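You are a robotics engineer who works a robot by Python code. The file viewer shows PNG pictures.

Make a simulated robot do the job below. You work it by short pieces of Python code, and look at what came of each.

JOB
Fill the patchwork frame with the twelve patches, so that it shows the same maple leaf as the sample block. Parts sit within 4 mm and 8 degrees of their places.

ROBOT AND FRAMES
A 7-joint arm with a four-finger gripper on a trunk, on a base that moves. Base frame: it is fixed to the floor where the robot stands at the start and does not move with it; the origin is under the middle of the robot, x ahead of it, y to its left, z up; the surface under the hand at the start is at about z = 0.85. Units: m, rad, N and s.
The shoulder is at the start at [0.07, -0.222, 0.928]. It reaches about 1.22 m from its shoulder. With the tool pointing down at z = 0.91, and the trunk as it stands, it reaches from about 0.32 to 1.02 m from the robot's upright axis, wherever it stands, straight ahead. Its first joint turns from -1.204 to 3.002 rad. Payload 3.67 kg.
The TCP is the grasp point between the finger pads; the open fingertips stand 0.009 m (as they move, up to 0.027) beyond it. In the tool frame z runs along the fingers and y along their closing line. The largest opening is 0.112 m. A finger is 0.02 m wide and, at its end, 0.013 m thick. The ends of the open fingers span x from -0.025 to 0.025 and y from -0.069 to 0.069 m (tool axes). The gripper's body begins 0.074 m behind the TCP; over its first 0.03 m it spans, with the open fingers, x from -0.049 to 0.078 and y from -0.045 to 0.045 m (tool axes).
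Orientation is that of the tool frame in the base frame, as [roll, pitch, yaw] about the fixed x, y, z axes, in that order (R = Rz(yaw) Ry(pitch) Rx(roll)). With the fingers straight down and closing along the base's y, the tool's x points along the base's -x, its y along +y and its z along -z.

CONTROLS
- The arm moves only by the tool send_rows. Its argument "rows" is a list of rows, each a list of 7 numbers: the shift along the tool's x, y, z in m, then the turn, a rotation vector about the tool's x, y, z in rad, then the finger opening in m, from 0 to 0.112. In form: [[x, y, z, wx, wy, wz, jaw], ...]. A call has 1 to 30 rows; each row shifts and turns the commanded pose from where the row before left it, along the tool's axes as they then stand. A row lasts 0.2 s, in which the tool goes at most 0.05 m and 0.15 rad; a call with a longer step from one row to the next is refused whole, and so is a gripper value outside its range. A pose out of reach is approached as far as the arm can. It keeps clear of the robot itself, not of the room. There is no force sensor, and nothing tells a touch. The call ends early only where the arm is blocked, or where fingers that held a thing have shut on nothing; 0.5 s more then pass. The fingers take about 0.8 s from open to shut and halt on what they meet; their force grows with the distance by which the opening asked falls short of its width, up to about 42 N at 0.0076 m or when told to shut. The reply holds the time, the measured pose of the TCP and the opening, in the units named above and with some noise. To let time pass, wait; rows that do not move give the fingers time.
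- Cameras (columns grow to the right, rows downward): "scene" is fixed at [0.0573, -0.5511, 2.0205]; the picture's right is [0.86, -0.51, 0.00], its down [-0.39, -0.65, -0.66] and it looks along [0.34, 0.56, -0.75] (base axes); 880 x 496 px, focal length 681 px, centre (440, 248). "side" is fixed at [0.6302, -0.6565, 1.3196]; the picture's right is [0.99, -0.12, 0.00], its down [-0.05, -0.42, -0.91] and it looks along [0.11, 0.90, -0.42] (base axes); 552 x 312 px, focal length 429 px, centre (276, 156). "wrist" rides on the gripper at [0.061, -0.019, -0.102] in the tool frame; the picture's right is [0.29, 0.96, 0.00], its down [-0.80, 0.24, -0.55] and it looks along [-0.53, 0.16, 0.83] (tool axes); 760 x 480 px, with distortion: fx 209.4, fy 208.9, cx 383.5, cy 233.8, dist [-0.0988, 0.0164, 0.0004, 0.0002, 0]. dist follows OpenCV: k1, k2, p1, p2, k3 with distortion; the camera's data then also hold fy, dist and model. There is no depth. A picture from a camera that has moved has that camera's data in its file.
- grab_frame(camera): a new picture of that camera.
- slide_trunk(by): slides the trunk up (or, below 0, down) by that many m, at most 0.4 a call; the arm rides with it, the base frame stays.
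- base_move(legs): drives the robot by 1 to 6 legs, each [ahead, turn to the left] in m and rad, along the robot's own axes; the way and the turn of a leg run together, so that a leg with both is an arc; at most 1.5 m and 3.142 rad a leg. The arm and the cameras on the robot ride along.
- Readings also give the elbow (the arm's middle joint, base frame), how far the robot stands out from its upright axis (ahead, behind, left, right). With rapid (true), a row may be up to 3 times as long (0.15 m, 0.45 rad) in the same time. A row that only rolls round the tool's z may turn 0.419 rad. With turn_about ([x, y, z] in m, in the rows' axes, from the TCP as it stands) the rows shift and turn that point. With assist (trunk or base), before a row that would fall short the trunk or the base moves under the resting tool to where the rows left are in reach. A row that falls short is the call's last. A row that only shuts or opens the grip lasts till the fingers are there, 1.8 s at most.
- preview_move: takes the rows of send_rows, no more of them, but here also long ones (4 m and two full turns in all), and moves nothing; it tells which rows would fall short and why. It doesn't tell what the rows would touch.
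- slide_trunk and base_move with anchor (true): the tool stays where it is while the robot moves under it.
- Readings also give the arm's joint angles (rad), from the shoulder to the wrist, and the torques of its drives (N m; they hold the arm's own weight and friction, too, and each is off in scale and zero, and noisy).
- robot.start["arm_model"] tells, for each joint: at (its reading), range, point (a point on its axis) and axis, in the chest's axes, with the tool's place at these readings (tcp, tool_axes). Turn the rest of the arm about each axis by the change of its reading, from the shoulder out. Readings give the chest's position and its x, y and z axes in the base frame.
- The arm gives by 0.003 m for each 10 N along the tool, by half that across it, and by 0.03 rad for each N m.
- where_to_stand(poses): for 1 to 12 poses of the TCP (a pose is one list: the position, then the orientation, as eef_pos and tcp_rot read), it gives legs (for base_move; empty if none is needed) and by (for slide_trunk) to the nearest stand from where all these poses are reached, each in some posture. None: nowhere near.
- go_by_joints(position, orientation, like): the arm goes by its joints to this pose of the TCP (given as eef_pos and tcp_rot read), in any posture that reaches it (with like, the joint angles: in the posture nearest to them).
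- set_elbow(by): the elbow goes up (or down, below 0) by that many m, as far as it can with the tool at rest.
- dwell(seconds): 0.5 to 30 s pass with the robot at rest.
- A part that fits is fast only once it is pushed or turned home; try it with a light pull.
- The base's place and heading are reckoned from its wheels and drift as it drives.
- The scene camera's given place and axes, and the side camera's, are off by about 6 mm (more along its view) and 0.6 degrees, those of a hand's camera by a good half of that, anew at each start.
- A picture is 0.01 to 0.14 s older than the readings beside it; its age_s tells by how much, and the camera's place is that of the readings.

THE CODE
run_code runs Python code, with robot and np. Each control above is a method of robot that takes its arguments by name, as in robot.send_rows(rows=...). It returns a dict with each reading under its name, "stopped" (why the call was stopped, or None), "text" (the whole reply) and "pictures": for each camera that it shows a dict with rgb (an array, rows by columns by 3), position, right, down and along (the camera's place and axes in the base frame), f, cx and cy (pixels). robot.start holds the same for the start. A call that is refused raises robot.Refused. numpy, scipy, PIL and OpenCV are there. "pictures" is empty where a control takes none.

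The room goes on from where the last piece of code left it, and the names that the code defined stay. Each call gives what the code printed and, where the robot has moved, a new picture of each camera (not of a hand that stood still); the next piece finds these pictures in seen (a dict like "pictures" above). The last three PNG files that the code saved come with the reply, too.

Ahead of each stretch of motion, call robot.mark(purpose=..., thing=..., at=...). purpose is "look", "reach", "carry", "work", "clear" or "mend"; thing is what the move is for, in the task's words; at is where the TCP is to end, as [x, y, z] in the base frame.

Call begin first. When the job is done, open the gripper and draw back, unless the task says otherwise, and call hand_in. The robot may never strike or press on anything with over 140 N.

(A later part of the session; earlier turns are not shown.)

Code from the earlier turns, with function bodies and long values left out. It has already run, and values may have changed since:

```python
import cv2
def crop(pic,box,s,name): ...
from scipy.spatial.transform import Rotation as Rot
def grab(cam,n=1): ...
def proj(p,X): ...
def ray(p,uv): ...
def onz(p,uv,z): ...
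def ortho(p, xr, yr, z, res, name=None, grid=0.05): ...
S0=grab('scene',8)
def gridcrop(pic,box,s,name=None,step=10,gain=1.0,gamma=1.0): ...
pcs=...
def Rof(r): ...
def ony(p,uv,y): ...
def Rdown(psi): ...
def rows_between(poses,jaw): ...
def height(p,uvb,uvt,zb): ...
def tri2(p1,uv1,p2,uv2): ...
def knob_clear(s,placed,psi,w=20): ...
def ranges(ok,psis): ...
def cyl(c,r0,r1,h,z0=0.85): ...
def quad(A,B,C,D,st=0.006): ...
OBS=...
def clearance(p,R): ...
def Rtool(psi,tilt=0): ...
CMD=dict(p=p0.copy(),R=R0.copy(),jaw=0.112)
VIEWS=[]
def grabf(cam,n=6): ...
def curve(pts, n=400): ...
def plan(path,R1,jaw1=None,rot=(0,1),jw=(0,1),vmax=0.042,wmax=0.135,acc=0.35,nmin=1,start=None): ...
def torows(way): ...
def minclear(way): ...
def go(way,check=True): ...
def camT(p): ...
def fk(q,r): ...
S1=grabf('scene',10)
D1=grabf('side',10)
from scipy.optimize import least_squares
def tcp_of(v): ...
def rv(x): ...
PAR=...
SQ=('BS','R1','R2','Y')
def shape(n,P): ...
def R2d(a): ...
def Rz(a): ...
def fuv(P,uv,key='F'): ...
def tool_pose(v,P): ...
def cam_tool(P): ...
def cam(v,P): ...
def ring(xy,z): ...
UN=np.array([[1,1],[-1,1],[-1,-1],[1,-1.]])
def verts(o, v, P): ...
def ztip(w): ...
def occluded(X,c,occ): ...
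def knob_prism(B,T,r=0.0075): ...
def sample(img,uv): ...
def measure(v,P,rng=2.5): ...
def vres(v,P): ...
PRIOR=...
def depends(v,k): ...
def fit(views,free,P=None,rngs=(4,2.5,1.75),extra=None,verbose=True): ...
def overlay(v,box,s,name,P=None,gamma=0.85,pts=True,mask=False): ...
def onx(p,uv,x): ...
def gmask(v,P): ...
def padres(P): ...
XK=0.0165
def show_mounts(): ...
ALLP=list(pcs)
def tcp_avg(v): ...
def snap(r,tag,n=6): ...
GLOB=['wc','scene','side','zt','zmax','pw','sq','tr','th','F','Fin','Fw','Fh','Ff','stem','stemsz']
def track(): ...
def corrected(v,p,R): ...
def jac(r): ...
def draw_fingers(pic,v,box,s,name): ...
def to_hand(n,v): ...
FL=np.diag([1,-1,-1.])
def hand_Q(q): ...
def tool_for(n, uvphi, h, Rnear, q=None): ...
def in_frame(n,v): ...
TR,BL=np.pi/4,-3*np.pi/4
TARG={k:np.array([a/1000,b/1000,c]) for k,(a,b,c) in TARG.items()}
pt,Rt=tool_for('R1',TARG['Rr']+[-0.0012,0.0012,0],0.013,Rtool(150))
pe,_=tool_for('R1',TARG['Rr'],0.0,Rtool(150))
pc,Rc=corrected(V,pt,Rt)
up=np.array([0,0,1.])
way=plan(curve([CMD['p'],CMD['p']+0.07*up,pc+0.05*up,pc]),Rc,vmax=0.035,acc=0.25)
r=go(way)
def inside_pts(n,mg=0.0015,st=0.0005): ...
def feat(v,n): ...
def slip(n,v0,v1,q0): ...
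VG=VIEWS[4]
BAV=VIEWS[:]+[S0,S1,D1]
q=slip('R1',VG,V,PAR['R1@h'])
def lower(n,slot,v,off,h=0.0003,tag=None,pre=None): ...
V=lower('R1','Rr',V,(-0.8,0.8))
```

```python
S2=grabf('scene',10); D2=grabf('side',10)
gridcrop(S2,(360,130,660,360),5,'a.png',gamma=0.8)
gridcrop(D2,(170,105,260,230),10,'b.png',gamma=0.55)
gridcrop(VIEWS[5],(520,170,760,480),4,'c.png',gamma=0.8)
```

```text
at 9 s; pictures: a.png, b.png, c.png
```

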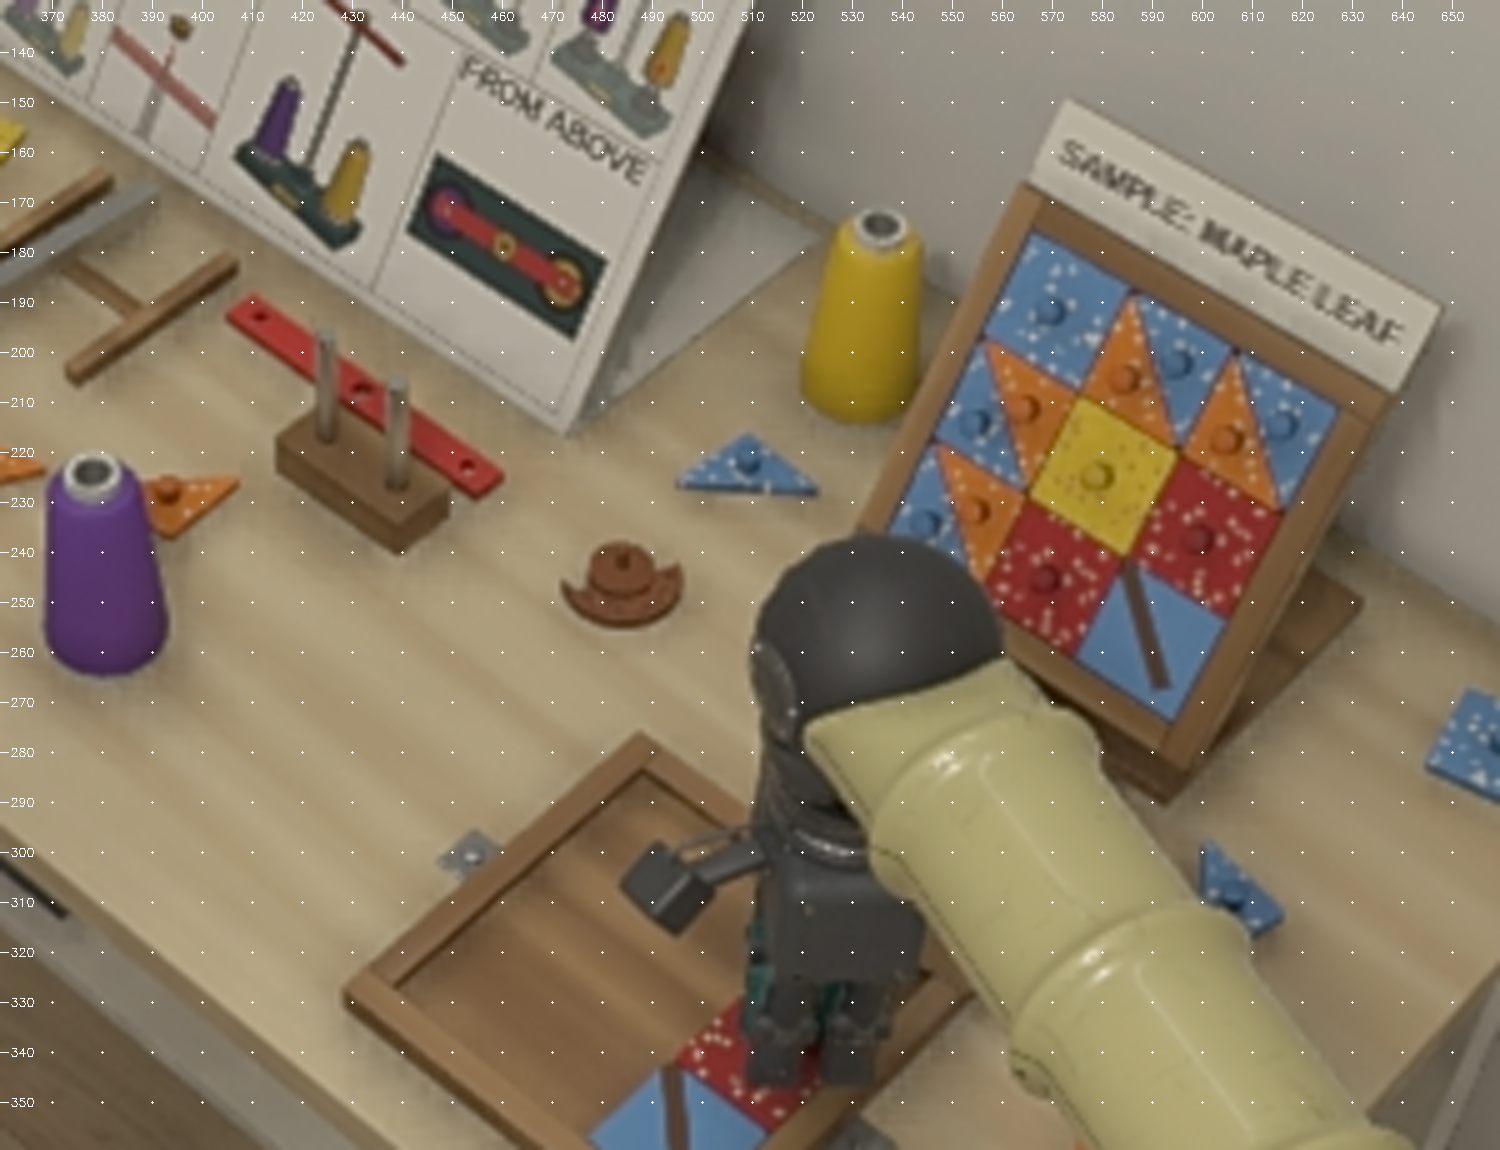

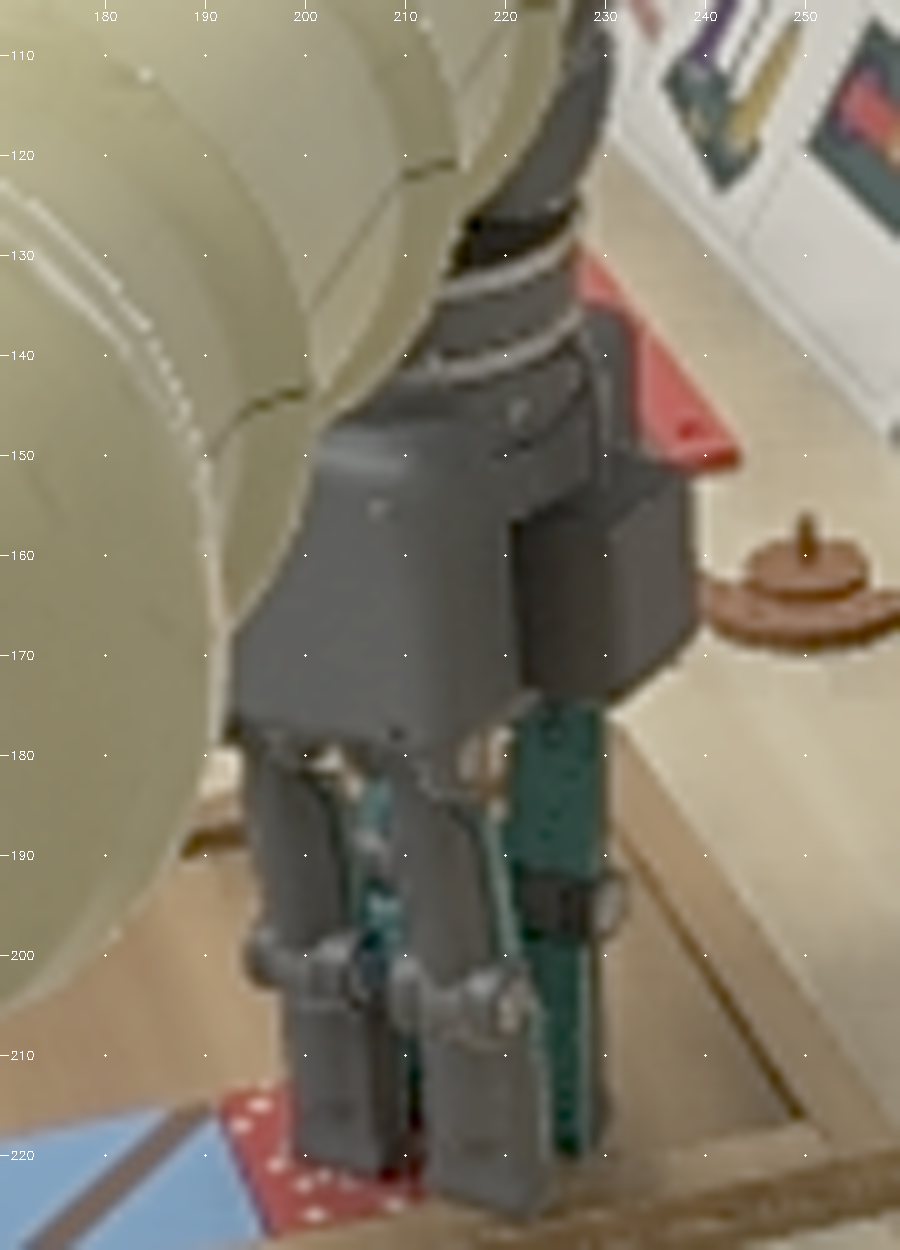

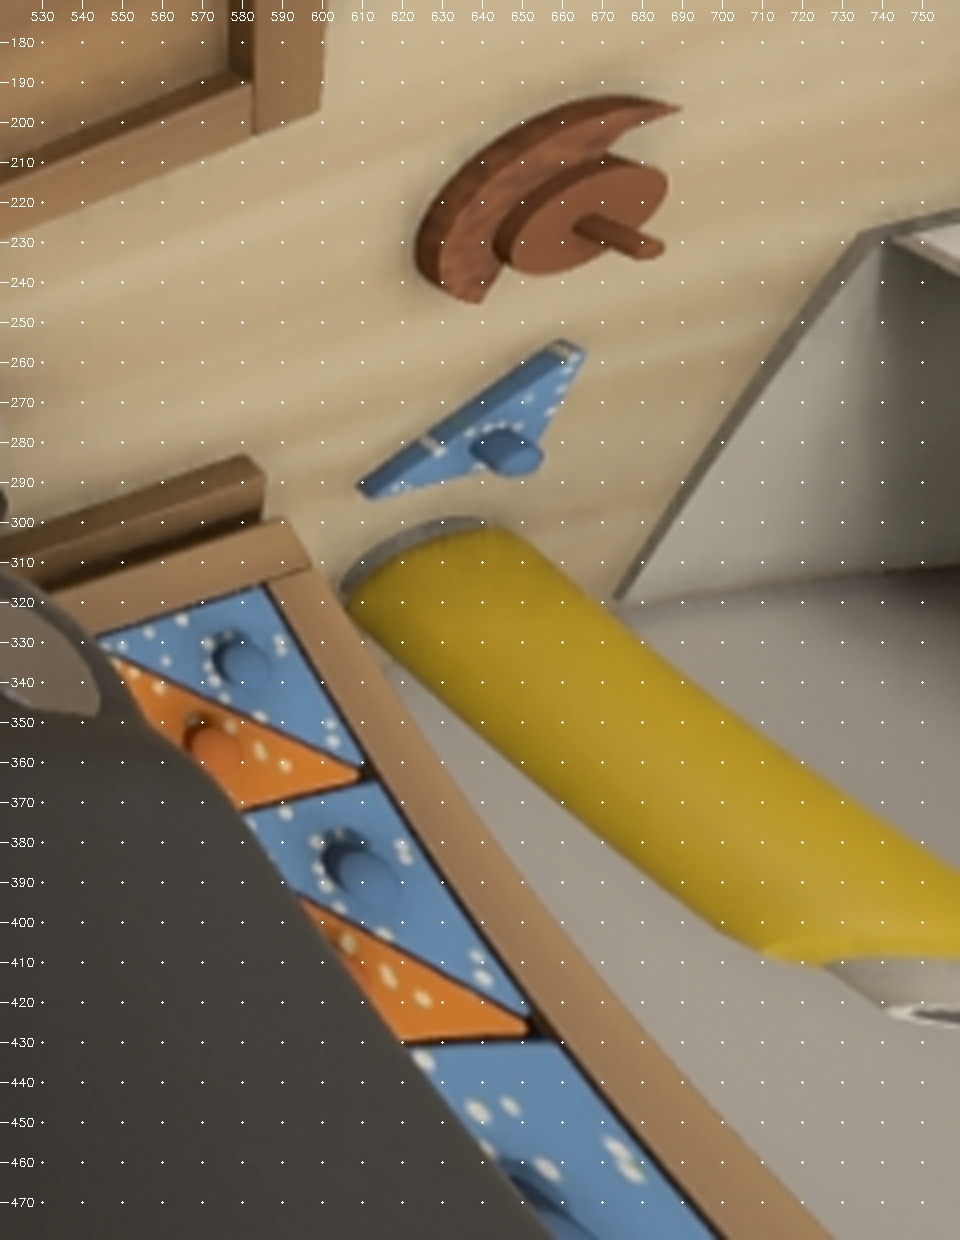

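```python
cs,cd=cam(S2,PAR),cam(D2,PAR); cw=[cam(v,PAR) for v in VIEWS]
def trin(*obs):
    A=np.zeros((3,3));b=np.zeros(3)
    for c,uv in obs:
        d=ray(c,uv); M=np.eye(3)-np.outer(d,d); A+=M; b+=M@c['position']
    X=np.linalg.solve(A,b); return X,[round(float(np.linalg.norm(proj(c,X)-uv)),1) for c,uv in obs]
pur=trin((cs,[378,224]),(cd,[160.5,114]),(cw[0],[356.7,180.3]),(cw[1],[510,19.5])); print('purple',pur)
yel=trin((cs,[535.6,174.7]),(cd,[313,115])); print('yellow',yel, onz(cs,[535.6,174.7],pur[0][2]))
r1=trin((cs,[424.5,197]),(cd,[216.5,115]),(cw[1],[553.7,206])); r2=trin((cs,[439,206]),(cd,[221,120]),(cw[1],[507.5,231])); print(r1,r2)
sTL=trin((cs,[573,149]),(cd,[338.5,82])); sTR=trin((cs,[648.5,191]),(cd,[387.5,105.5])); print(sTL,sTR)
sBL=trin((cs,[528.5,239.5]),(cd,[289.8,164.7]),(cw[5],[590,298.5])); print(sBL)
sBR=trin((cs,[596,283]),(cd,[326.5,203.5])); print(sBR)
bTR=trin((cs,[523,99]),(cd,[313,45])); bBR=onz(cs,[472.7,217],0.848); print(bTR,bBR)
p6,R6=tool_pose(VIEWS[6],PAR); ct6=dict(cd); 
for k in ('right','down','along'): ct6[k]=R6.T@cd[k]
ct6['position']=R6.T@(cd['position']-p6)
print('bump',onx(ct6,np.array([[230.5,175],[239.3,167.5],[230.3,158.3],[239,151.5]]),-0.049))
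OBS.update(purple=np.r_[cyl(pur[0],0.028,0.019,pur[0][2]-0.856,0.848),cyl(pur[0],0.012,0.012,pur[0][2]-0.848,0.848)],
  ycone=np.r_[cyl(yel[0],0.028,0.019,yel[0][2]-0.856,0.848),cyl(yel[0],0.012,0.012,yel[0][2]-0.848,0.848)],
  rod1=cyl(r1[0],0.005,0.005,r1[0][2]-0.85),rod2=cyl(r2[0],0.005,0.005,r2[0][2]-0.85),sample=quad(sBL[0],sBR[0],sTR[0],sTL[0]),
  board=quad(bBR,(0.588,0.78,0.85),(0.732,0.815,bTR[0][2]),bTR[0]))
BOX=[((-0.026,-0.027,-0.012),(0.026,0.027,0.03)),((-0.028,-0.036,-0.07),(0.028,0.036,-0.012)),((-0.03,-0.045,-0.145),(0.03,0.045,-0.069)),((-0.049,-0.022,-0.125),(0,0.022,-0.08)),((0.03,-0.042,-0.15),(0.088,0.003,-0.09)),((-0.04,-0.04,-0.19),(0.04,0.04,-0.145)),((-0.045,-0.045,-0.27),(0.045,0.045,-0.19))]
psis=np.arange(-130,231,10)
for n in ('B3','O2','BS'):
    print(n,[(int(p),int(1000*clearance(np.array([*PAR[n][:2],0.8845])-Rtool(p)[:,0]*XK,Rtool(p))[0])) for p in psis])
```

```text
purple (array([0.46148, 0.36964, 0.95695]), [0.1, 0.1, 0.2, 1.5])
yellow (array([0.83884, 0.32156, 0.9574 ]), [0.3, 0.3]) [0.84    0.32231 0.95695]
(array([0.5984 , 0.40942, 0.93503]), [0.3, 0.1, 0.9]) (array([0.61028, 0.36703, 0.93609]), [0.2, 0.1, 0.3])
(array([0.88287, 0.26547, 1.0554 ]), [0.4, 0.3]) (array([0.93248, 0.08513, 1.05672]), [0.1, 0.1])
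(array([0.76744, 0.23272, 0.86503]), [0.5, 0.6, 0.6])
(array([0.81756, 0.05717, 0.86271]), [0.2, 0.3])
(array([0.84732, 0.40523, 1.11185]), [0.7, 0.6]) [0.70558 0.36922 0.848  ]
bump [[-0.049   -0.01904 -0.0858 ]
 [-0.049    0.01405 -0.08472]
 [-0.049   -0.01725 -0.11651]
 [-0.049    0.0149  -0.11546]]
B3 [(-130, 0), (-120, 0), (-110, 4), (-100, 7), (-90, 10), (-80, 12), (-70, 5), (-60, 9), (-50, 12), (-40, 14), (-30, 17), (-20, 17), (-10, 17), (0, 17), (10, 17), (20, 17), (30, 17), (40, 8), (50, 1), (60, 3), (70, 7), (80, 10), (90, 11), (100, 12), (110, 12), (120, 9), (130, 5), (140, 0), (150, 0), (160, 0), (170, 0), (180, 4), (190, 6), (200, 5), (210, 2), (220, 0), (230, 0)]
O2 [(-130, 14), (-120, 18), (-110, 20), (-100, 21), (-90, 21), (-80, 20), (-70, 19), (-60, 19), (-50, 20), (-40, 19), (-30, 16), (-20, 11), (-10, 5), (0, 3), (10, 4), (20, 8), (30, 8), (40, 9), (50, 9), (60, 8), (70, 6), (80, 3), (90, 4), (100, 8), (110, 14), (120, 8), (130, 3), (140, 0), (150, 2), (160, 5), (170, 6), (180, 6), (190, 4), (200, 0), (210, 2), (220, 9), (230, 14)]
BS [(-130, 29), (-120, 20), (-110, 18), (-100, 20), (-90, 25), (-80, 22), (-70, 24), (-60, 26), (-50, 21), (-40, 18), (-30, 20), (-20, 24), (-10, 28), (0, 33), (10, 40), (20, 43), (30, 42), (40, 39), (50, 33), (60, 24), (70, 14), (80, 6), (90, 8), (100, 14), (110, 17), (120, 18), (130, 22), (140, 28), (150, 36), (160, 39), (170, 41), (180, 42), (190, 42), (200, 43), (210, 42), (220, 37), (230, 29)]
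at 9 s; pictures: none, as the robot has not moved
```

```python
PLACED=[]; LEFT=[n for n in pcs if n!='R1']
ZG=0.8844; KOFF=0.0
def knob_xy(n): return PAR[n][:2]+(0 if n in SQ else KOFF)*np.array([np.cos(PAR[n][2]),np.sin(PAR[n][2])])
def line(a,b,n=30): return a+np.linspace(0,1,n)[:,None]*(b-a)
def visible(v,names,maxd=0.3):
    c=cam(v,PAR); m=gmask(v,PAR); out=[]
    for o in names:
        X=verts(o,v,PAR)[1].mean(0); d=X-c['position']
        if d@c['along']/np.linalg.norm(d)<0.55 or np.linalg.norm(d)>maxd: continue
        u=proj(c,X)
        if 0<u[0]<759 and 0<u[1]<479 and ('@' in o or not m[int(u[1]),int(u[0])]): out.append(o)
    return out
def release(n,v,thing,w=0.019,rise=0.012):
    PAR[n+'@f']=in_frame(n,v)[0]; PLACED.append(n+'@f')
    return [(CMD['p'].copy(),CMD['R'].copy(),w)]
def reach_way(n,psi,pre,h0=0.05,h1=0.05,mid=(),rot=(0.1,0.92),zh=0.903,**kw):
    R=Rtool(psi); tgt=np.array([*knob_xy(n),zh])-R[:,0]*XK-[0.0008,0.0003,0.0008]
    s=dict(p=pre[-1][0],R=pre[-1][1],jaw=pre[-1][2]) if pre else CMD; a=s['p']+0.008*up
    path=np.r_[line(s['p'],a)[:-1],curve([a,a+h0*up,*mid,tgt+h1*up,tgt])]
    way=pre+plan(path,R,0.026,rot=rot,jw=(0.3,0.7),start=s,acc=0.25,**kw)
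    print(len(way),'rows, clearance',minclear(way),'top z',max(w[0][2] for w in way).round(3)); return way
def hover_fit(n,r,box=(280,80,500,260)):
    V=snap(r,n+' hover'); V['objs']=[n]
    fit([V],[n],rngs=(5,3,1.75),verbose=False)
    V['objs']=[n]+[o for o in visible(V,LEFT) if o!=n]
    if np.linalg.norm(PAR[n][:2]-PAR['F'][:2])<0.26: V['objs']+=['Fo','Fi','stem']+PLACED; V['skip']=[(o,i) for o in PLACED for i in range(4)]
    fit([V],[n,'d:'+V['tag']],rngs=(2.5,1.75))
    overlay(V,box,6,'a.png'); return V
pre=release('R1',V,'red square patch')
robot.mark(purpose='clear',thing='red square patch',at=[float(x) for x in CMD['p']+0.012*up])
r=go(pre+[(CMD['p']+0.004*up,CMD['R'],0.019),(CMD['p']+0.012*up,CMD['R'],0.019)])
V=snap(r,'R1 off'); V['objs']=['Fo','Fi','stem','R1@f']
fit([V],['R1@f','d:R1 off'],rngs=(2,1.75))
way=reach_way('B1',138,[],h0=0.03,h1=0.04)
robot.mark(purpose='reach',thing='blue triangle patch',at=[float(way[-1][0][0]),float(way[-1][0][1]),ZG])
r=go(way); V=hover_fit('B1',r)
gridcrop(V,(330,120,450,230),10,'b.png')
```

```text
R1 in frame: uv mm [52.34  0.03] phi deg -0.09 above floor mm 0.79 tilt [ 0.001 -0.   ]
3 rows; stopped None t 10.2 pos [0.5924, 0.0222, 0.9037] err mm [0.7 0.6 1.3] rot err [-0.0008 -0.0015  0.0004] grip 0.0193 
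  q [2.075, 0.515, 1.408, 1.983, 2.009, 1.487, -1.222] elbow [0.4857, -0.4493, 1.1519] chest [0.0005, -0.0001, 0.9281]
  R1 off 851 med|r| 0.105;
   R1@f [52.67 -0.41 -4.15] +- [0.1  0.1  4.55]
   d:R1 off [-0.32 -0.17 -0.2  -0.51 -0.27 -1.2 ] +- [0.06 0.08 0.09 0.82 0.9  0.54]
9 rows, clearance (np.float64(30.3), 'samplebase') top z 0.932
9 rows; stopped None t 12.6 pos [0.8055, -0.0151, 0.9037] err mm [-0.2  0.9  1.5] rot err [ 0.0004 -0.0004  0.0024] grip 0.0265 
  q [1.988, 0.422, 1.339, 1.475, 1.951, 1.555, -1.405] elbow [0.522, -0.4037, 1.1181] chest [0.0005, -0.0001, 0.9283]
  B1 hover 100 med|r| 0.104;
   B1 [ 794.35   -4.43 -725.62] +- [0.43 0.42 4.05]
   d:B1 hover [ 0.   -0.   -0.27 -0.04 -0.02 -0.  ] +- [0.4  0.4  0.34 1.2  1.2  1.2 ]
at 13 s; pictures: scene, wrist, side, a.png, b.png
```

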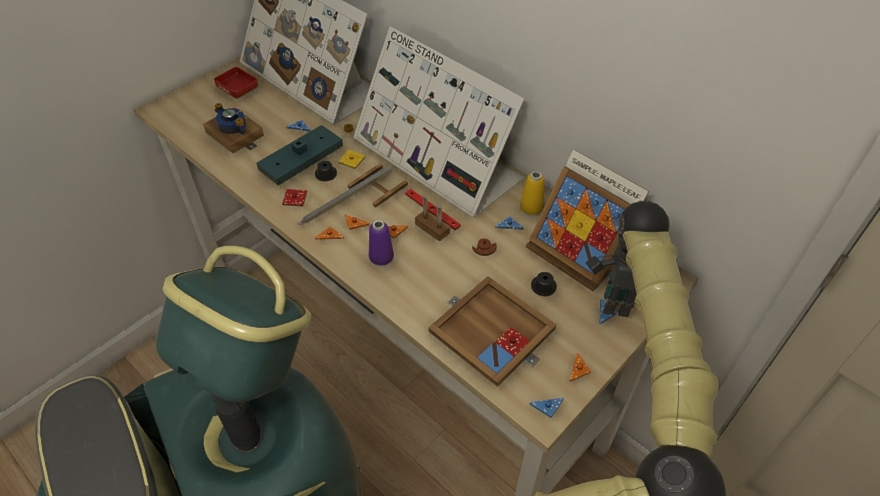

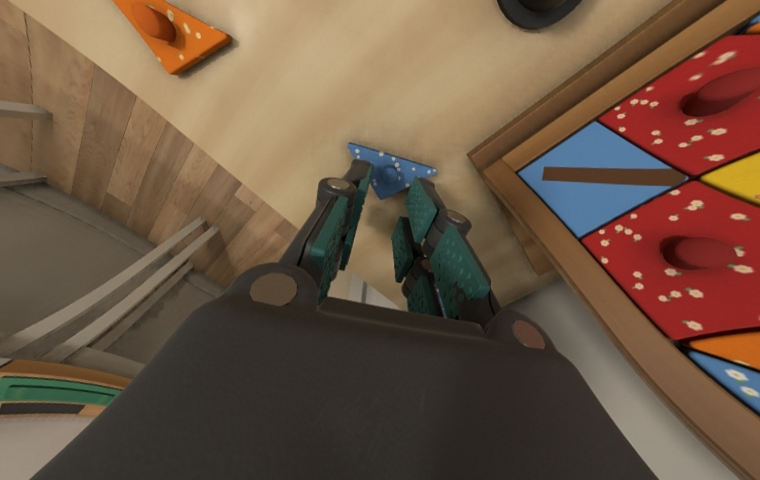

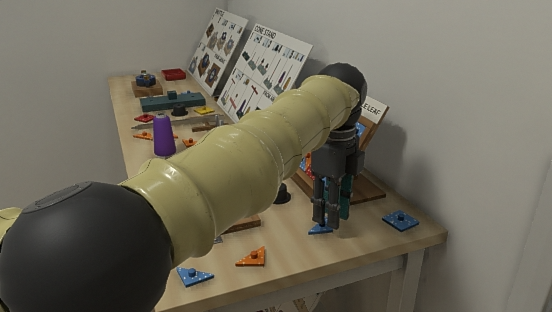

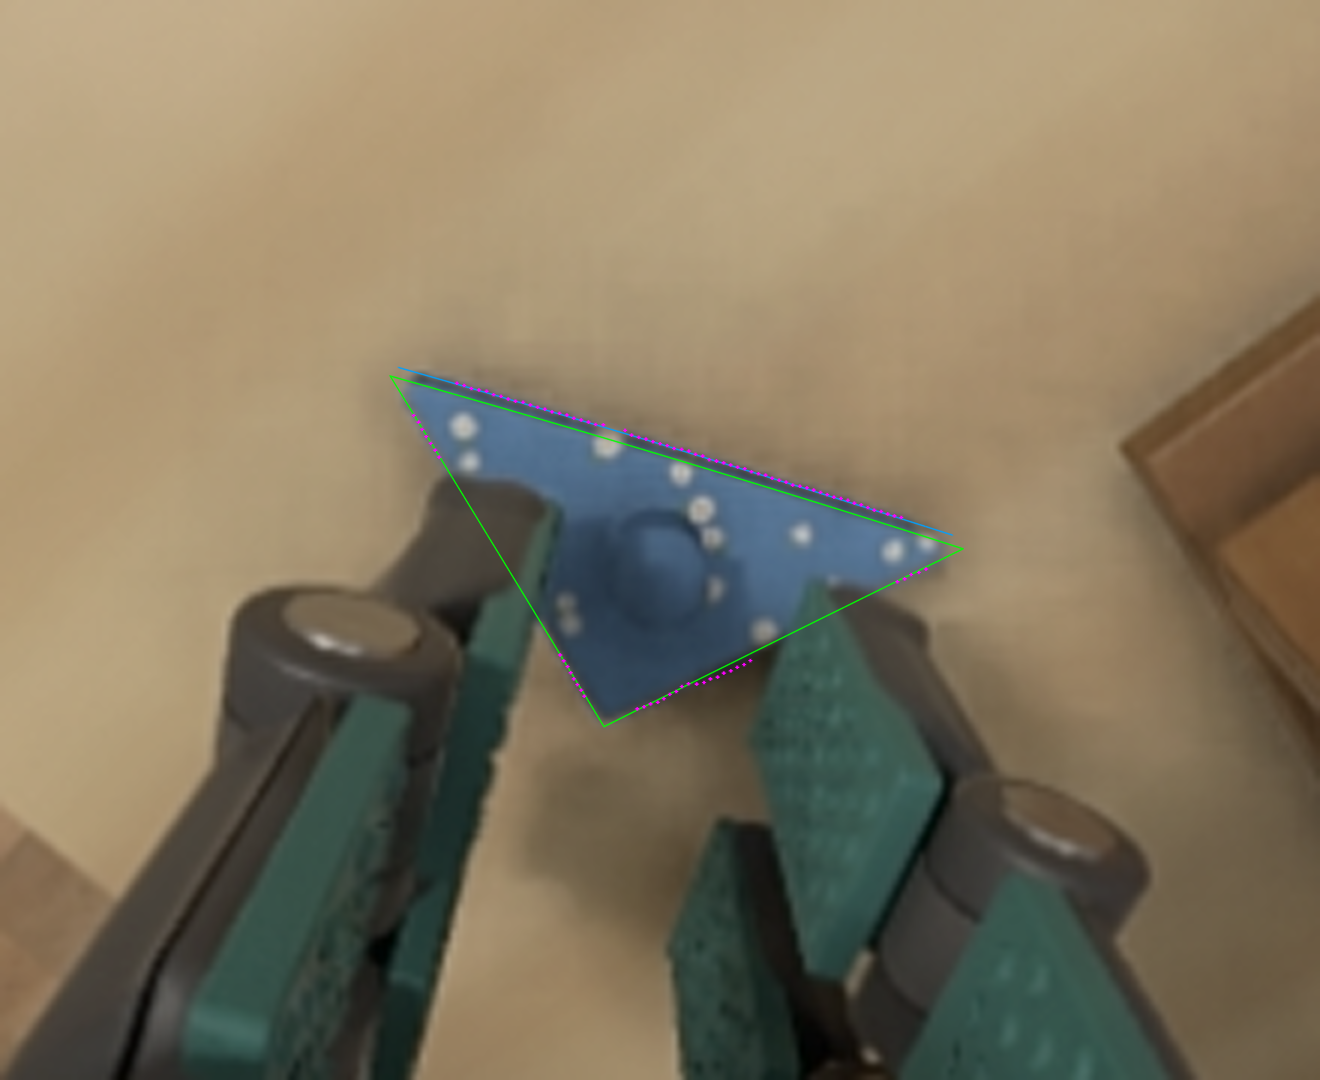

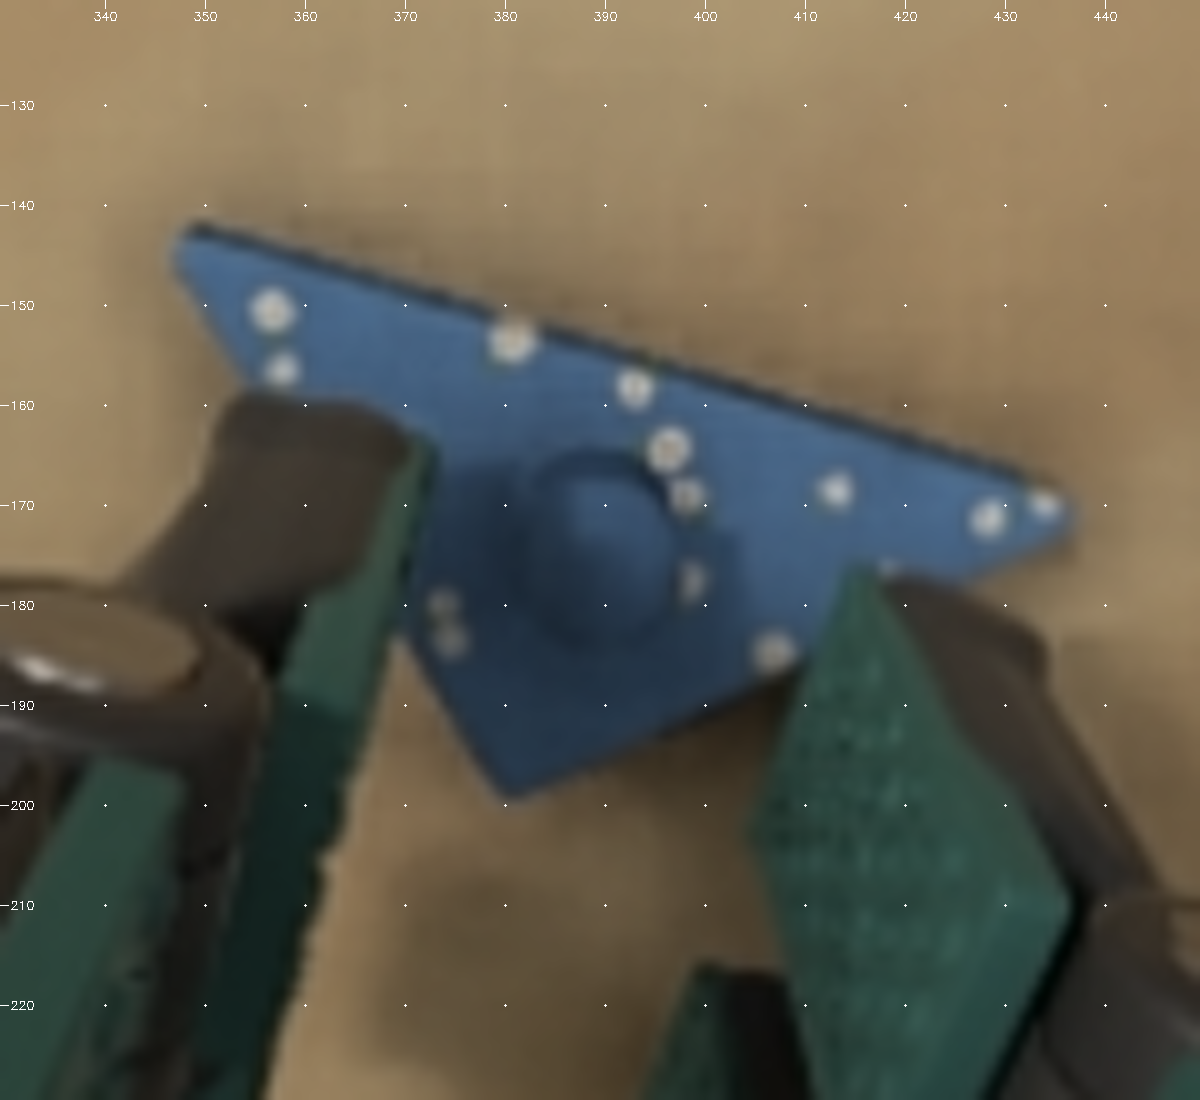

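```python
c=cam(V,PAR); kx=onz(c,[389.3,175.7],PAR['zt'][0]+PAR['th'][0]+0.008)[:2]; print('knob offset',R2d(PAR['B1'][2]).T@(kx-PAR['B1'][:2]))
_measure=measure
def measure(v,P,rng=2.5):
    obs=_measure(v,P,rng); out=[]
    for ob in obs:
        if ob['kind']=='bg' and 'dist' in v:   # drop points that sit on a shadow's edge
            s=np.arange(-3,3.01,0.25); C=sample(v['img'],ob['uv'][:,None]+s[None,:,None]*ob['n'][:,None]).astype(float)+2
            N=C/C.sum(2,keepdims=True); a=np.median(N[:,0],0); b=np.median(N[:,-1],0); f=(N-a)@(b-a)/((b-a)@(b-a)+1e-9)
            good=(f[:,8]<0.5)&(f[:,15]>0.5)
            if good.sum()<3: continue
            for k in ('t','uv','n'): ob[k]=ob[k][good]
        out.append(ob)
    v['obs']=out; return out
def slip(n,v0,v1,q0,q1=None):
    q1=q0 if q1 is None else q1
    c=cam_tool(PAR); g=ring(inside_pts(n,0.002),0); ok=np.ones(len(g),bool)
    for v,q in ((v1,q1),(v0,q0)):
        uv0=proj(c,g@hand_Q(q).T+q[:3]); m=cv2.dilate(gmask(v,PAR),np.ones((5,5),np.uint8)); ok&=m[np.round(uv0[:,1]).astype(int),np.round(uv0[:,0]).astype(int)]==0
    g=g[ok]
    from scipy.ndimage import map_coordinates as mc
    f0=mc(feat(v0,n),uv0[ok].T[::-1],order=1); F1=feat(v1,n)
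    def qq(x): q=q1.copy(); q[[0,1,3]]+=x*[1e-3,1e-3,0.02]; return q
    def res(x): q=qq(x); return np.r_[mc(F1,proj(c,g@hand_Q(q).T+q[:3]).T[::-1],order=1)-f0,0.03*x]
    s=min((least_squares(res,np.array(a,float),jac=lambda x:np.stack([(res(x+d)-res(x-d))/0.1 for d in np.eye(3)*0.05],1)) for a in ([.1,.1,.1],[0,0,-3],[0,0,3],[0,1.2,0],[0,-1.2,0],[1.2,0,0],[-1.2,0,0])),key=lambda s:s.cost)
    print(n,'dots: shift mm,mm,deg',(s.x*[1,1,1.146]).round(2),'corr',np.corrcoef(f0,res(s.x)[:-3]+f0)[0,1].round(2),len(g)); return qq(s.x)
def force(r,r0):
    dt=np.array(r['joint torques'])-r0['joint torques']; Wt=np.array([1,1,1,1,6,6,6.]); print('force on tool est',(-np.linalg.lstsq(jac(r)[:3].T*Wt[:,None],dt*Wt,rcond=None)[0]).round(1))
def grasp(n,psi,VH,xk=None):
    R=Rtool(psi); pg=np.array([*knob_xy(n),ZG])-R[:,0]*(xk or XK); pc,Rc=corrected(VH,pg,R); print('move',((pc-CMD['p'])*1000).round(1))
    d=CMD['p'][2]-pc[2]; pa=pc+0.62*d*up; pa[:2]=0.7*pc[:2]+0.3*CMD['p'][:2]
    r=go([(pa,Rc,0.026),(pc+0.18*d*up,Rc,0.026),(pc,Rc,0.026),(pc,Rc,0.007)]); force(r,VH['r'])
    V=snap(r,n+' grip'); h=n+'@h'; V['objs']=[h]+[o for o in VH['objs'] if o!=n]; V['skip']=list(VH.get('skip',[]))
    q=to_hand(n,V); ko=(hand_Q(q)@[0 if n in SQ else KOFF,0,0]); q[1]=0.0001-ko[1]; PAR[h]=q.copy(); PRIOR[h]=(q.copy(),np.array([0.002,0.0005,0.003,0.05,0.05,0.05])); print('expected',(q*1000).round(2))
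    def ontable(P):
        B,T=verts(h,V,P); return (B[:,2]-P['zt'][0])/0.0001
    fit([V],[h,'d:'+V['tag']],rngs=(3,2,1.75),extra=ontable)
    q2=slip(n,VH,V,to_hand(n,VH),PAR[h]); V['q_edges']=PAR[h].copy(); V['q_dots']=q2
    overlay(V,(310,110,470,240),8,'a.png')
    if n in LEFT: LEFT.remove(n)
    return V
V['objs']=['B1','O1']; V['skip']=[]
fit([V],['B1','d:B1 hover'],rngs=(2.5,1.75))
VG=grasp('B1',138,V)
```

```text
knob offset [-0.00005  0.00002]
  B1 hover 254 med|r| 0.376;
   B1 [ 794.59   -4.91 -725.3 ] +- [0.27 0.22 3.91]
   d:B1 hover [ 0.28 -0.48 -0.43 -0.06 -0.4   0.64] +- [0.2  0.24 0.28 1.15 1.11 1.09]
move [  0.4  -0.7 -18.3]
4 rows; stopped None t 14.7 pos [0.8072, -0.0156, 0.8855] err mm [1.1 1.1 1.6] rot err [ 0.0028 -0.0001  0.0053] grip 0.0119 
  q [1.972, 0.426, 1.33, 1.487, 1.941, 1.536, -1.403] elbow [0.5226, -0.4009, 1.1094] chest [0.0006, -0.0001, 0.9283]
force on tool est [ 0.9 -0.2  1.3]
expected [   17.14     0.1     31.73 -3136.58     1.8     -1.22]
  B1 grip 212 med|r| 0.188;
   B1@h [   16.93     0.3     31.54 -3140.35     1.32    -0.86] +- [0.11 0.16 0.28 4.2  2.29 3.62]
   d:B1 grip [-0.23 -0.22 -0.18 -0.19  0.32  0.35] +- [0.2  0.21 0.28 1.17 1.15 1.09]
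B1 dots: shift mm,mm,deg [ 0.04  0.   -0.11] corr 0.98 297
at 15 s; pictures: scene, wrist, side, a.png
```

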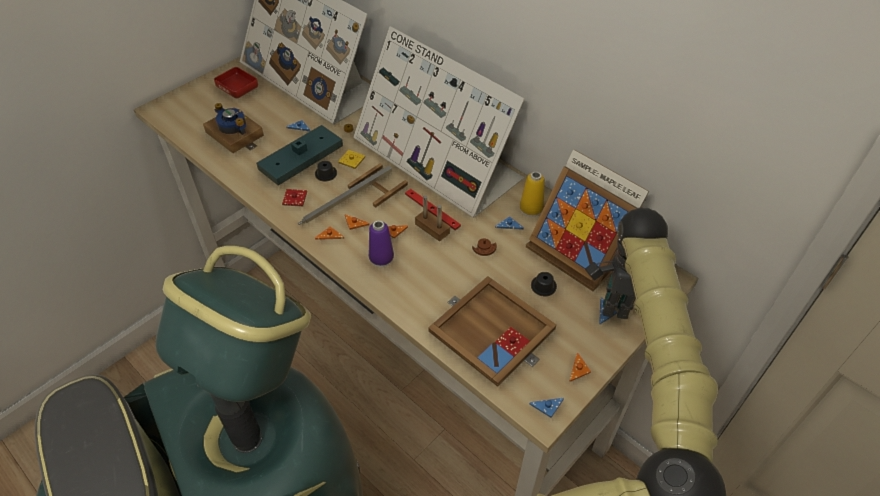

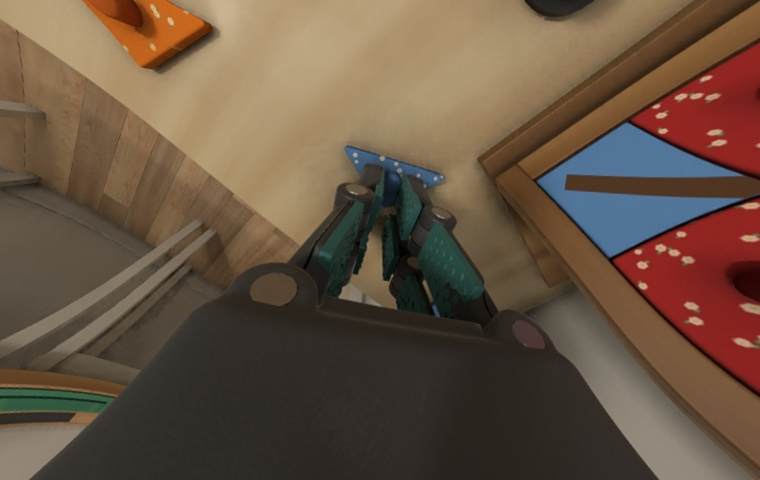

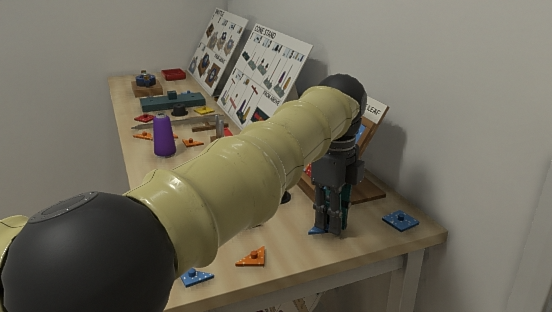

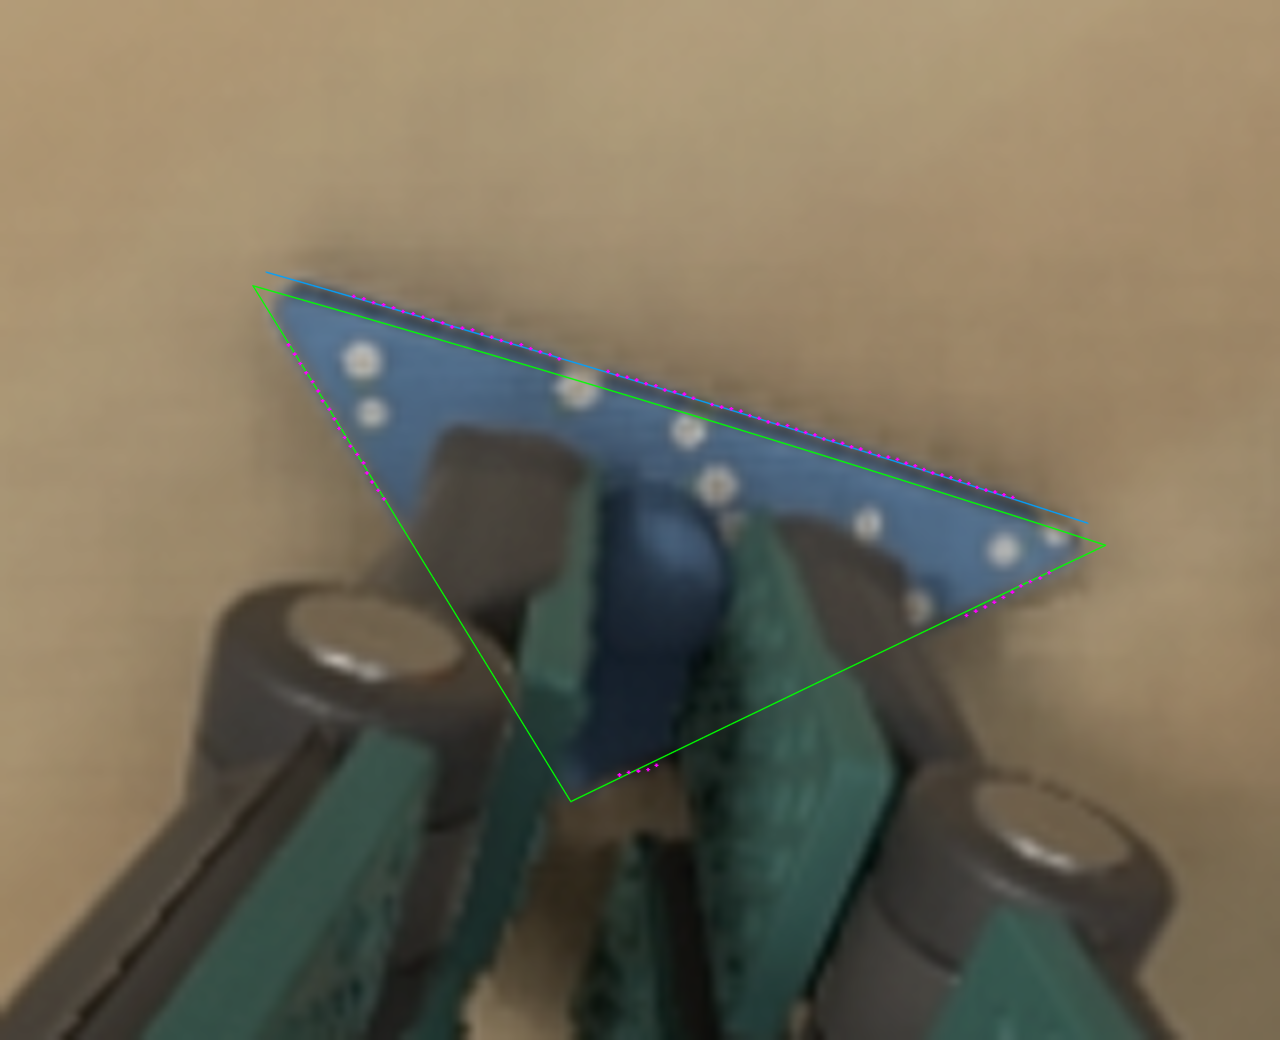

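```python
THING=dict(R='red square patch',O='orange triangle patch',B='blue triangle patch',Y='yellow square patch')
def thing(n): return 'blue square patch' if n=='BS' else THING[n[0]]
def held_clear(n,way):
    q=PAR[n+'@h']; s=shape(n,PAR); E=np.concatenate([line(s[i],s[(i+1)%len(s)],8) for i in range(len(s))]+[np.zeros((1,2))]); X=ring(E,-0.006)@hand_Q(q).T+q[:3]
    from scipy.spatial import cKDTree
    best=(9,None)
    for k,Pn in OBS.items():
        t=cKDTree(Pn); p=CMD['p']
        for pp,R,j in way:
            for f in (0.33,0.66,1):
                d=t.query(X@R.T+p+(pp-p)*f)[0].min()
                if d<best[0]: best=(d,k)
            p=pp
    return round(best[0]*1000,1),best[1]
FERR=np.array([0.0005,0.0,0.0015])
def carry_way(n,slot,off,psi_near,h0=0.06,h1=0.045,mid=(),rot=(0.1,0.92),lift=0.008,**kw):
    pt,Rt=tool_for(n,TARG[slot]+[off[0]/1000,off[1]/1000,0],0.017,Rtool(psi_near)); pc=pt-FERR; a=CMD['p']+lift*up
    way=plan(np.r_[line(CMD['p'],a)[:-1],curve([a,a+h0*up,*mid,pc+h1*up,pc])],Rt,rot=rot,vmax=0.038,acc=0.25,**kw)
    print(len(way),'rows; psi',np.degrees(np.arctan2(Rt[1,0],Rt[0,0])).round(1),'clear',minclear(way),'held',held_clear(n,way),'top z',max(w[0][2] for w in way).round(3))
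    return way
def frame_objs(V,n=None,others=False):
    V['objs']=([n+'@h'] if n else [])+['Fo','Fi','stem']+PLACED; V['skip']=[(n+'@h',i) for i in range(4)] if n else []
def carry(n,slot,way,VG,box=(230,20,560,280),s=4.5):
    pe,_=tool_for(n,TARG[slot],0,way[-1][1]); robot.mark(purpose='carry',thing=thing(n),at=[float(x) for x in pe])
    r=go(way); V=snap(r,n+' over'); frame_objs(V,n)
    PAR[n+'@h']=slip(n,VG,V,PAR[n+'@h'])
    sk=list(V['skip']); V['skip']+=[(o,i) for o in PLACED for i in range(4)]
    fit([V],['d:'+V['tag']],rngs=(3,2),verbose=False); V['skip']=sk
    for o in PLACED: PRIOR[o]=(PAR[o].copy(),np.array([0.0005,0.0005,0.01]))
    fit([V],['d:'+V['tag']]+PLACED,rngs=(1.75,1.75)); in_frame(n,V)
    overlay(V,box,s,'a.png'); return V
way=carry_way('B1','Btr',(-1.2,-0.8),150)
V=carry('B1','Btr',way,VG)
```

```text
9 rows; psi 150.5 clear (np.float64(29.3), 'samplebase') held (np.float64(20.5), 'samplebase') top z 0.94
9 rows; stopped None t 17.0 pos [0.654, 0.0311, 0.9099] err mm [0.6 1.  1.2] rot err [-0.0002 -0.0009  0.0008] grip 0.0119 
  q [2.054, 0.469, 1.393, 1.831, 1.997, 1.511, -1.316] elbow [0.4981, -0.4255, 1.1445] chest [0.0005, -0.0001, 0.9283]
B1 dots: shift mm,mm,deg [-0.02 -0.03 -0.06] corr 0.97 358
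  B1 over 679 med|r| 0.114;
   d:B1 over [-0.7  -0.28 -0.42 -1.18  0.25 -0.07] +- [0.08 0.11 0.12 0.94 1.09 0.57]
   R1@f [52.55 -0.33 -0.15] +- [0.08 0.07 2.98]
B1 in frame: uv mm [59.66 60.8 ] phi deg 44.97 above floor mm 16.12 tilt [-0.     0.001]
at 17 s; pictures: scene, wrist, side, a.png
```

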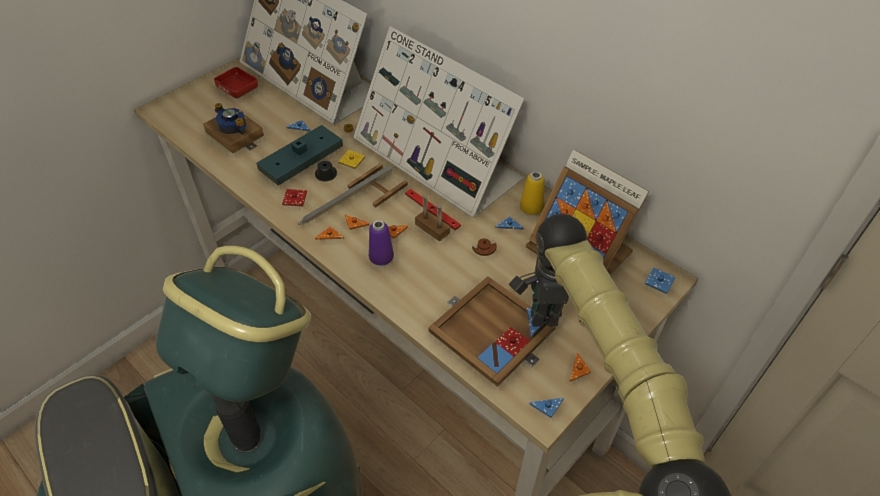

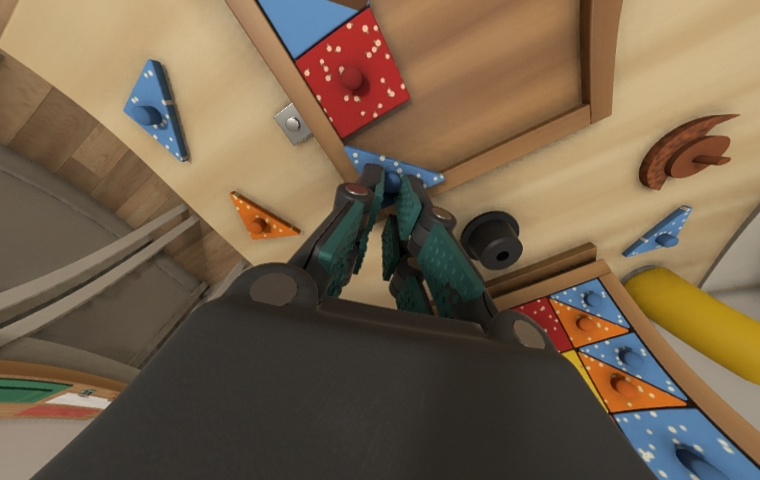

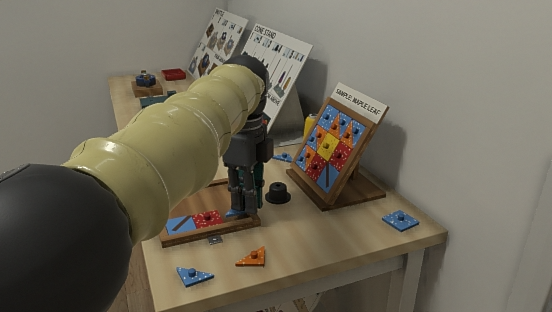

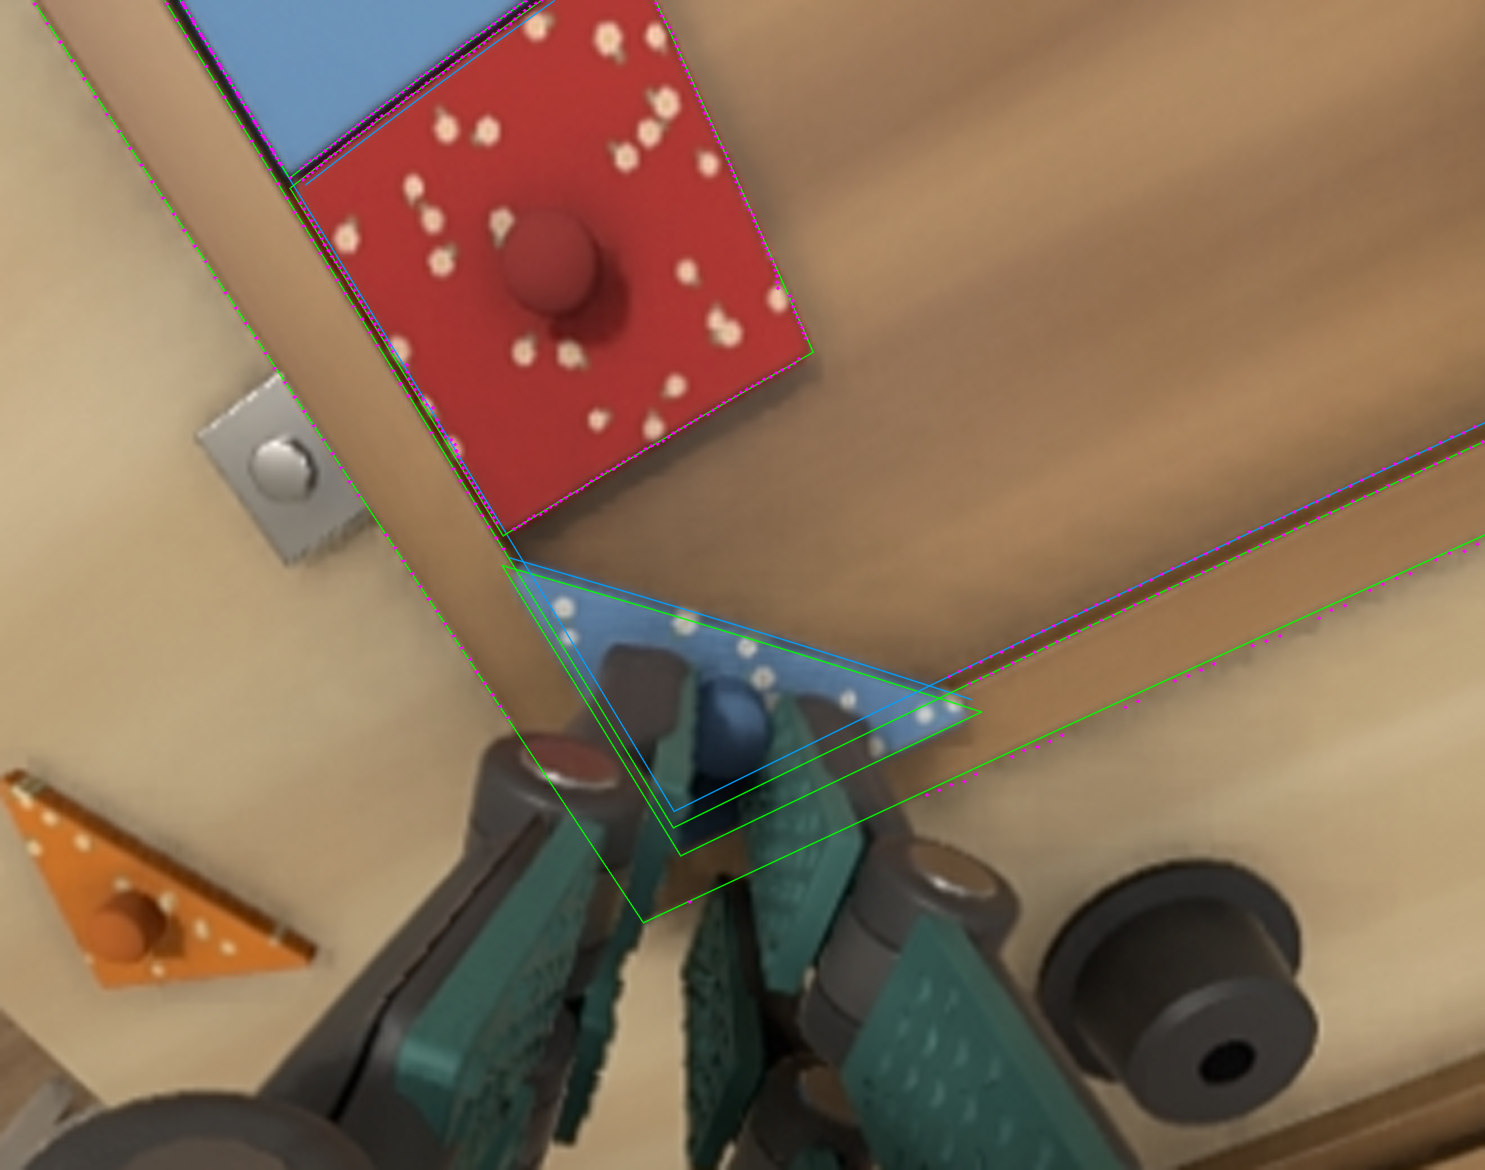

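```python
def gaps(n,uvphi):
    # least distances (mm) from piece n at uvphi to the rims and to the laid pieces
    def poly(m,q):
        s=shape(m,PAR)
        if m not in SQ:
            cut=lambda a,b:a+(b-a)/np.linalg.norm(b-a)*0.0025
            s=np.array([s[0],cut(s[1],s[0]),cut(s[1],s[2]),cut(s[2],s[1]),cut(s[2],s[0])])
        return s@R2d(q[2]).T+q[:2]
    A=poly(n,uvphi); h=PAR['Fin'][0]/2; out=dict(right=h-A[:,0].max(),left=h+A[:,0].min(),far=h-A[:,1].max(),near=h+A[:,1].min())
    def sep(A,B):
        best=-1
        for P_,Q_ in ((A,B),(B,A)):
            for i in range(len(P_)):
                e=P_[(i+1)%len(P_)]-P_[i]; nn=np.array([e[1],-e[0]])/np.linalg.norm(e); best=max(best,((Q_-P_[i])@nn).min())
        return best
    out['stem']=sep(A,UN*0.0254+PAR['stem'])
    for o in PLACED:
        if o!=n+'@f': out[o[:-2]]=sep(A,poly(o[:-2],PAR[o]))
    return {k:round(float(x)*1000,1) for k,x in out.items() if x<0.006}
def lower(n,slot,v,off,h=0.0002,box=(290,90,490,250),s=7):
    _,Rn=tool_pose(v,PAR); way=[]; off=np.array([off[0]/1000,off[1]/1000,0]); print('gaps on entry',gaps(n,TARG[slot]+off),'at end',gaps(n,TARG[slot]))
    for hh,f in [(0.010,1),(0.0048,1),(0.0018,0.6),(h,0)]:
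        p,R=tool_for(n,TARG[slot]+f*off,hh,Rn); pc,Rc=corrected(v,p,R); way.append((pc,Rc,CMD['jaw']))
    r=go(way); V=snap(r,n+' set'); frame_objs(V,n); force(r,v['r'])
    PAR[n+'@h']=slip(n,v,V,PAR[n+'@h'])
    fit([V],['d:'+V['tag']],rngs=(2,1.75,1.75)); q,_=in_frame(n,V); print(gaps(n,q)); overlay(V,box,s,'a.png',pts=False); return V
V=lower('B1','Btr',V,(-1.2,-0.9))
```

```text
gaps on entry {'right': 2.0, 'far': 1.7, 'R1': 3.9} at end {'right': 0.8, 'far': 0.8, 'R1': 4.8}
4 rows; stopped None t 18.2 pos [0.6549, 0.0299, 0.8937] err mm [0.6 1.3 0.9] rot err [-0.0011 -0.0009  0.0004] grip 0.0119 
  q [2.039, 0.473, 1.381, 1.843, 1.979, 1.494, -1.312] elbow [0.5021, -0.4271, 1.1376] chest [0.0006, -0.0001, 0.9283]
force on tool est [ 0.3  0.  -0.8]
B1 dots: shift mm,mm,deg [-0.01  0.    0.02] corr 0.99 353
  B1 set 647 med|r| 0.134;
   d:B1 set [-0.18 -0.38  0.26 -1.19  0.69  0.08] +- [0.06 0.08 0.11 0.81 1.09 0.49]
B1 in frame: uv mm [61.65 61.51] phi deg 45.01 above floor mm 0.24 tilt [-0.     0.001]
{'right': 0.4, 'far': 0.5, 'R1': 5.0}
at 18 s; pictures: scene, wrist, side, a.png
```

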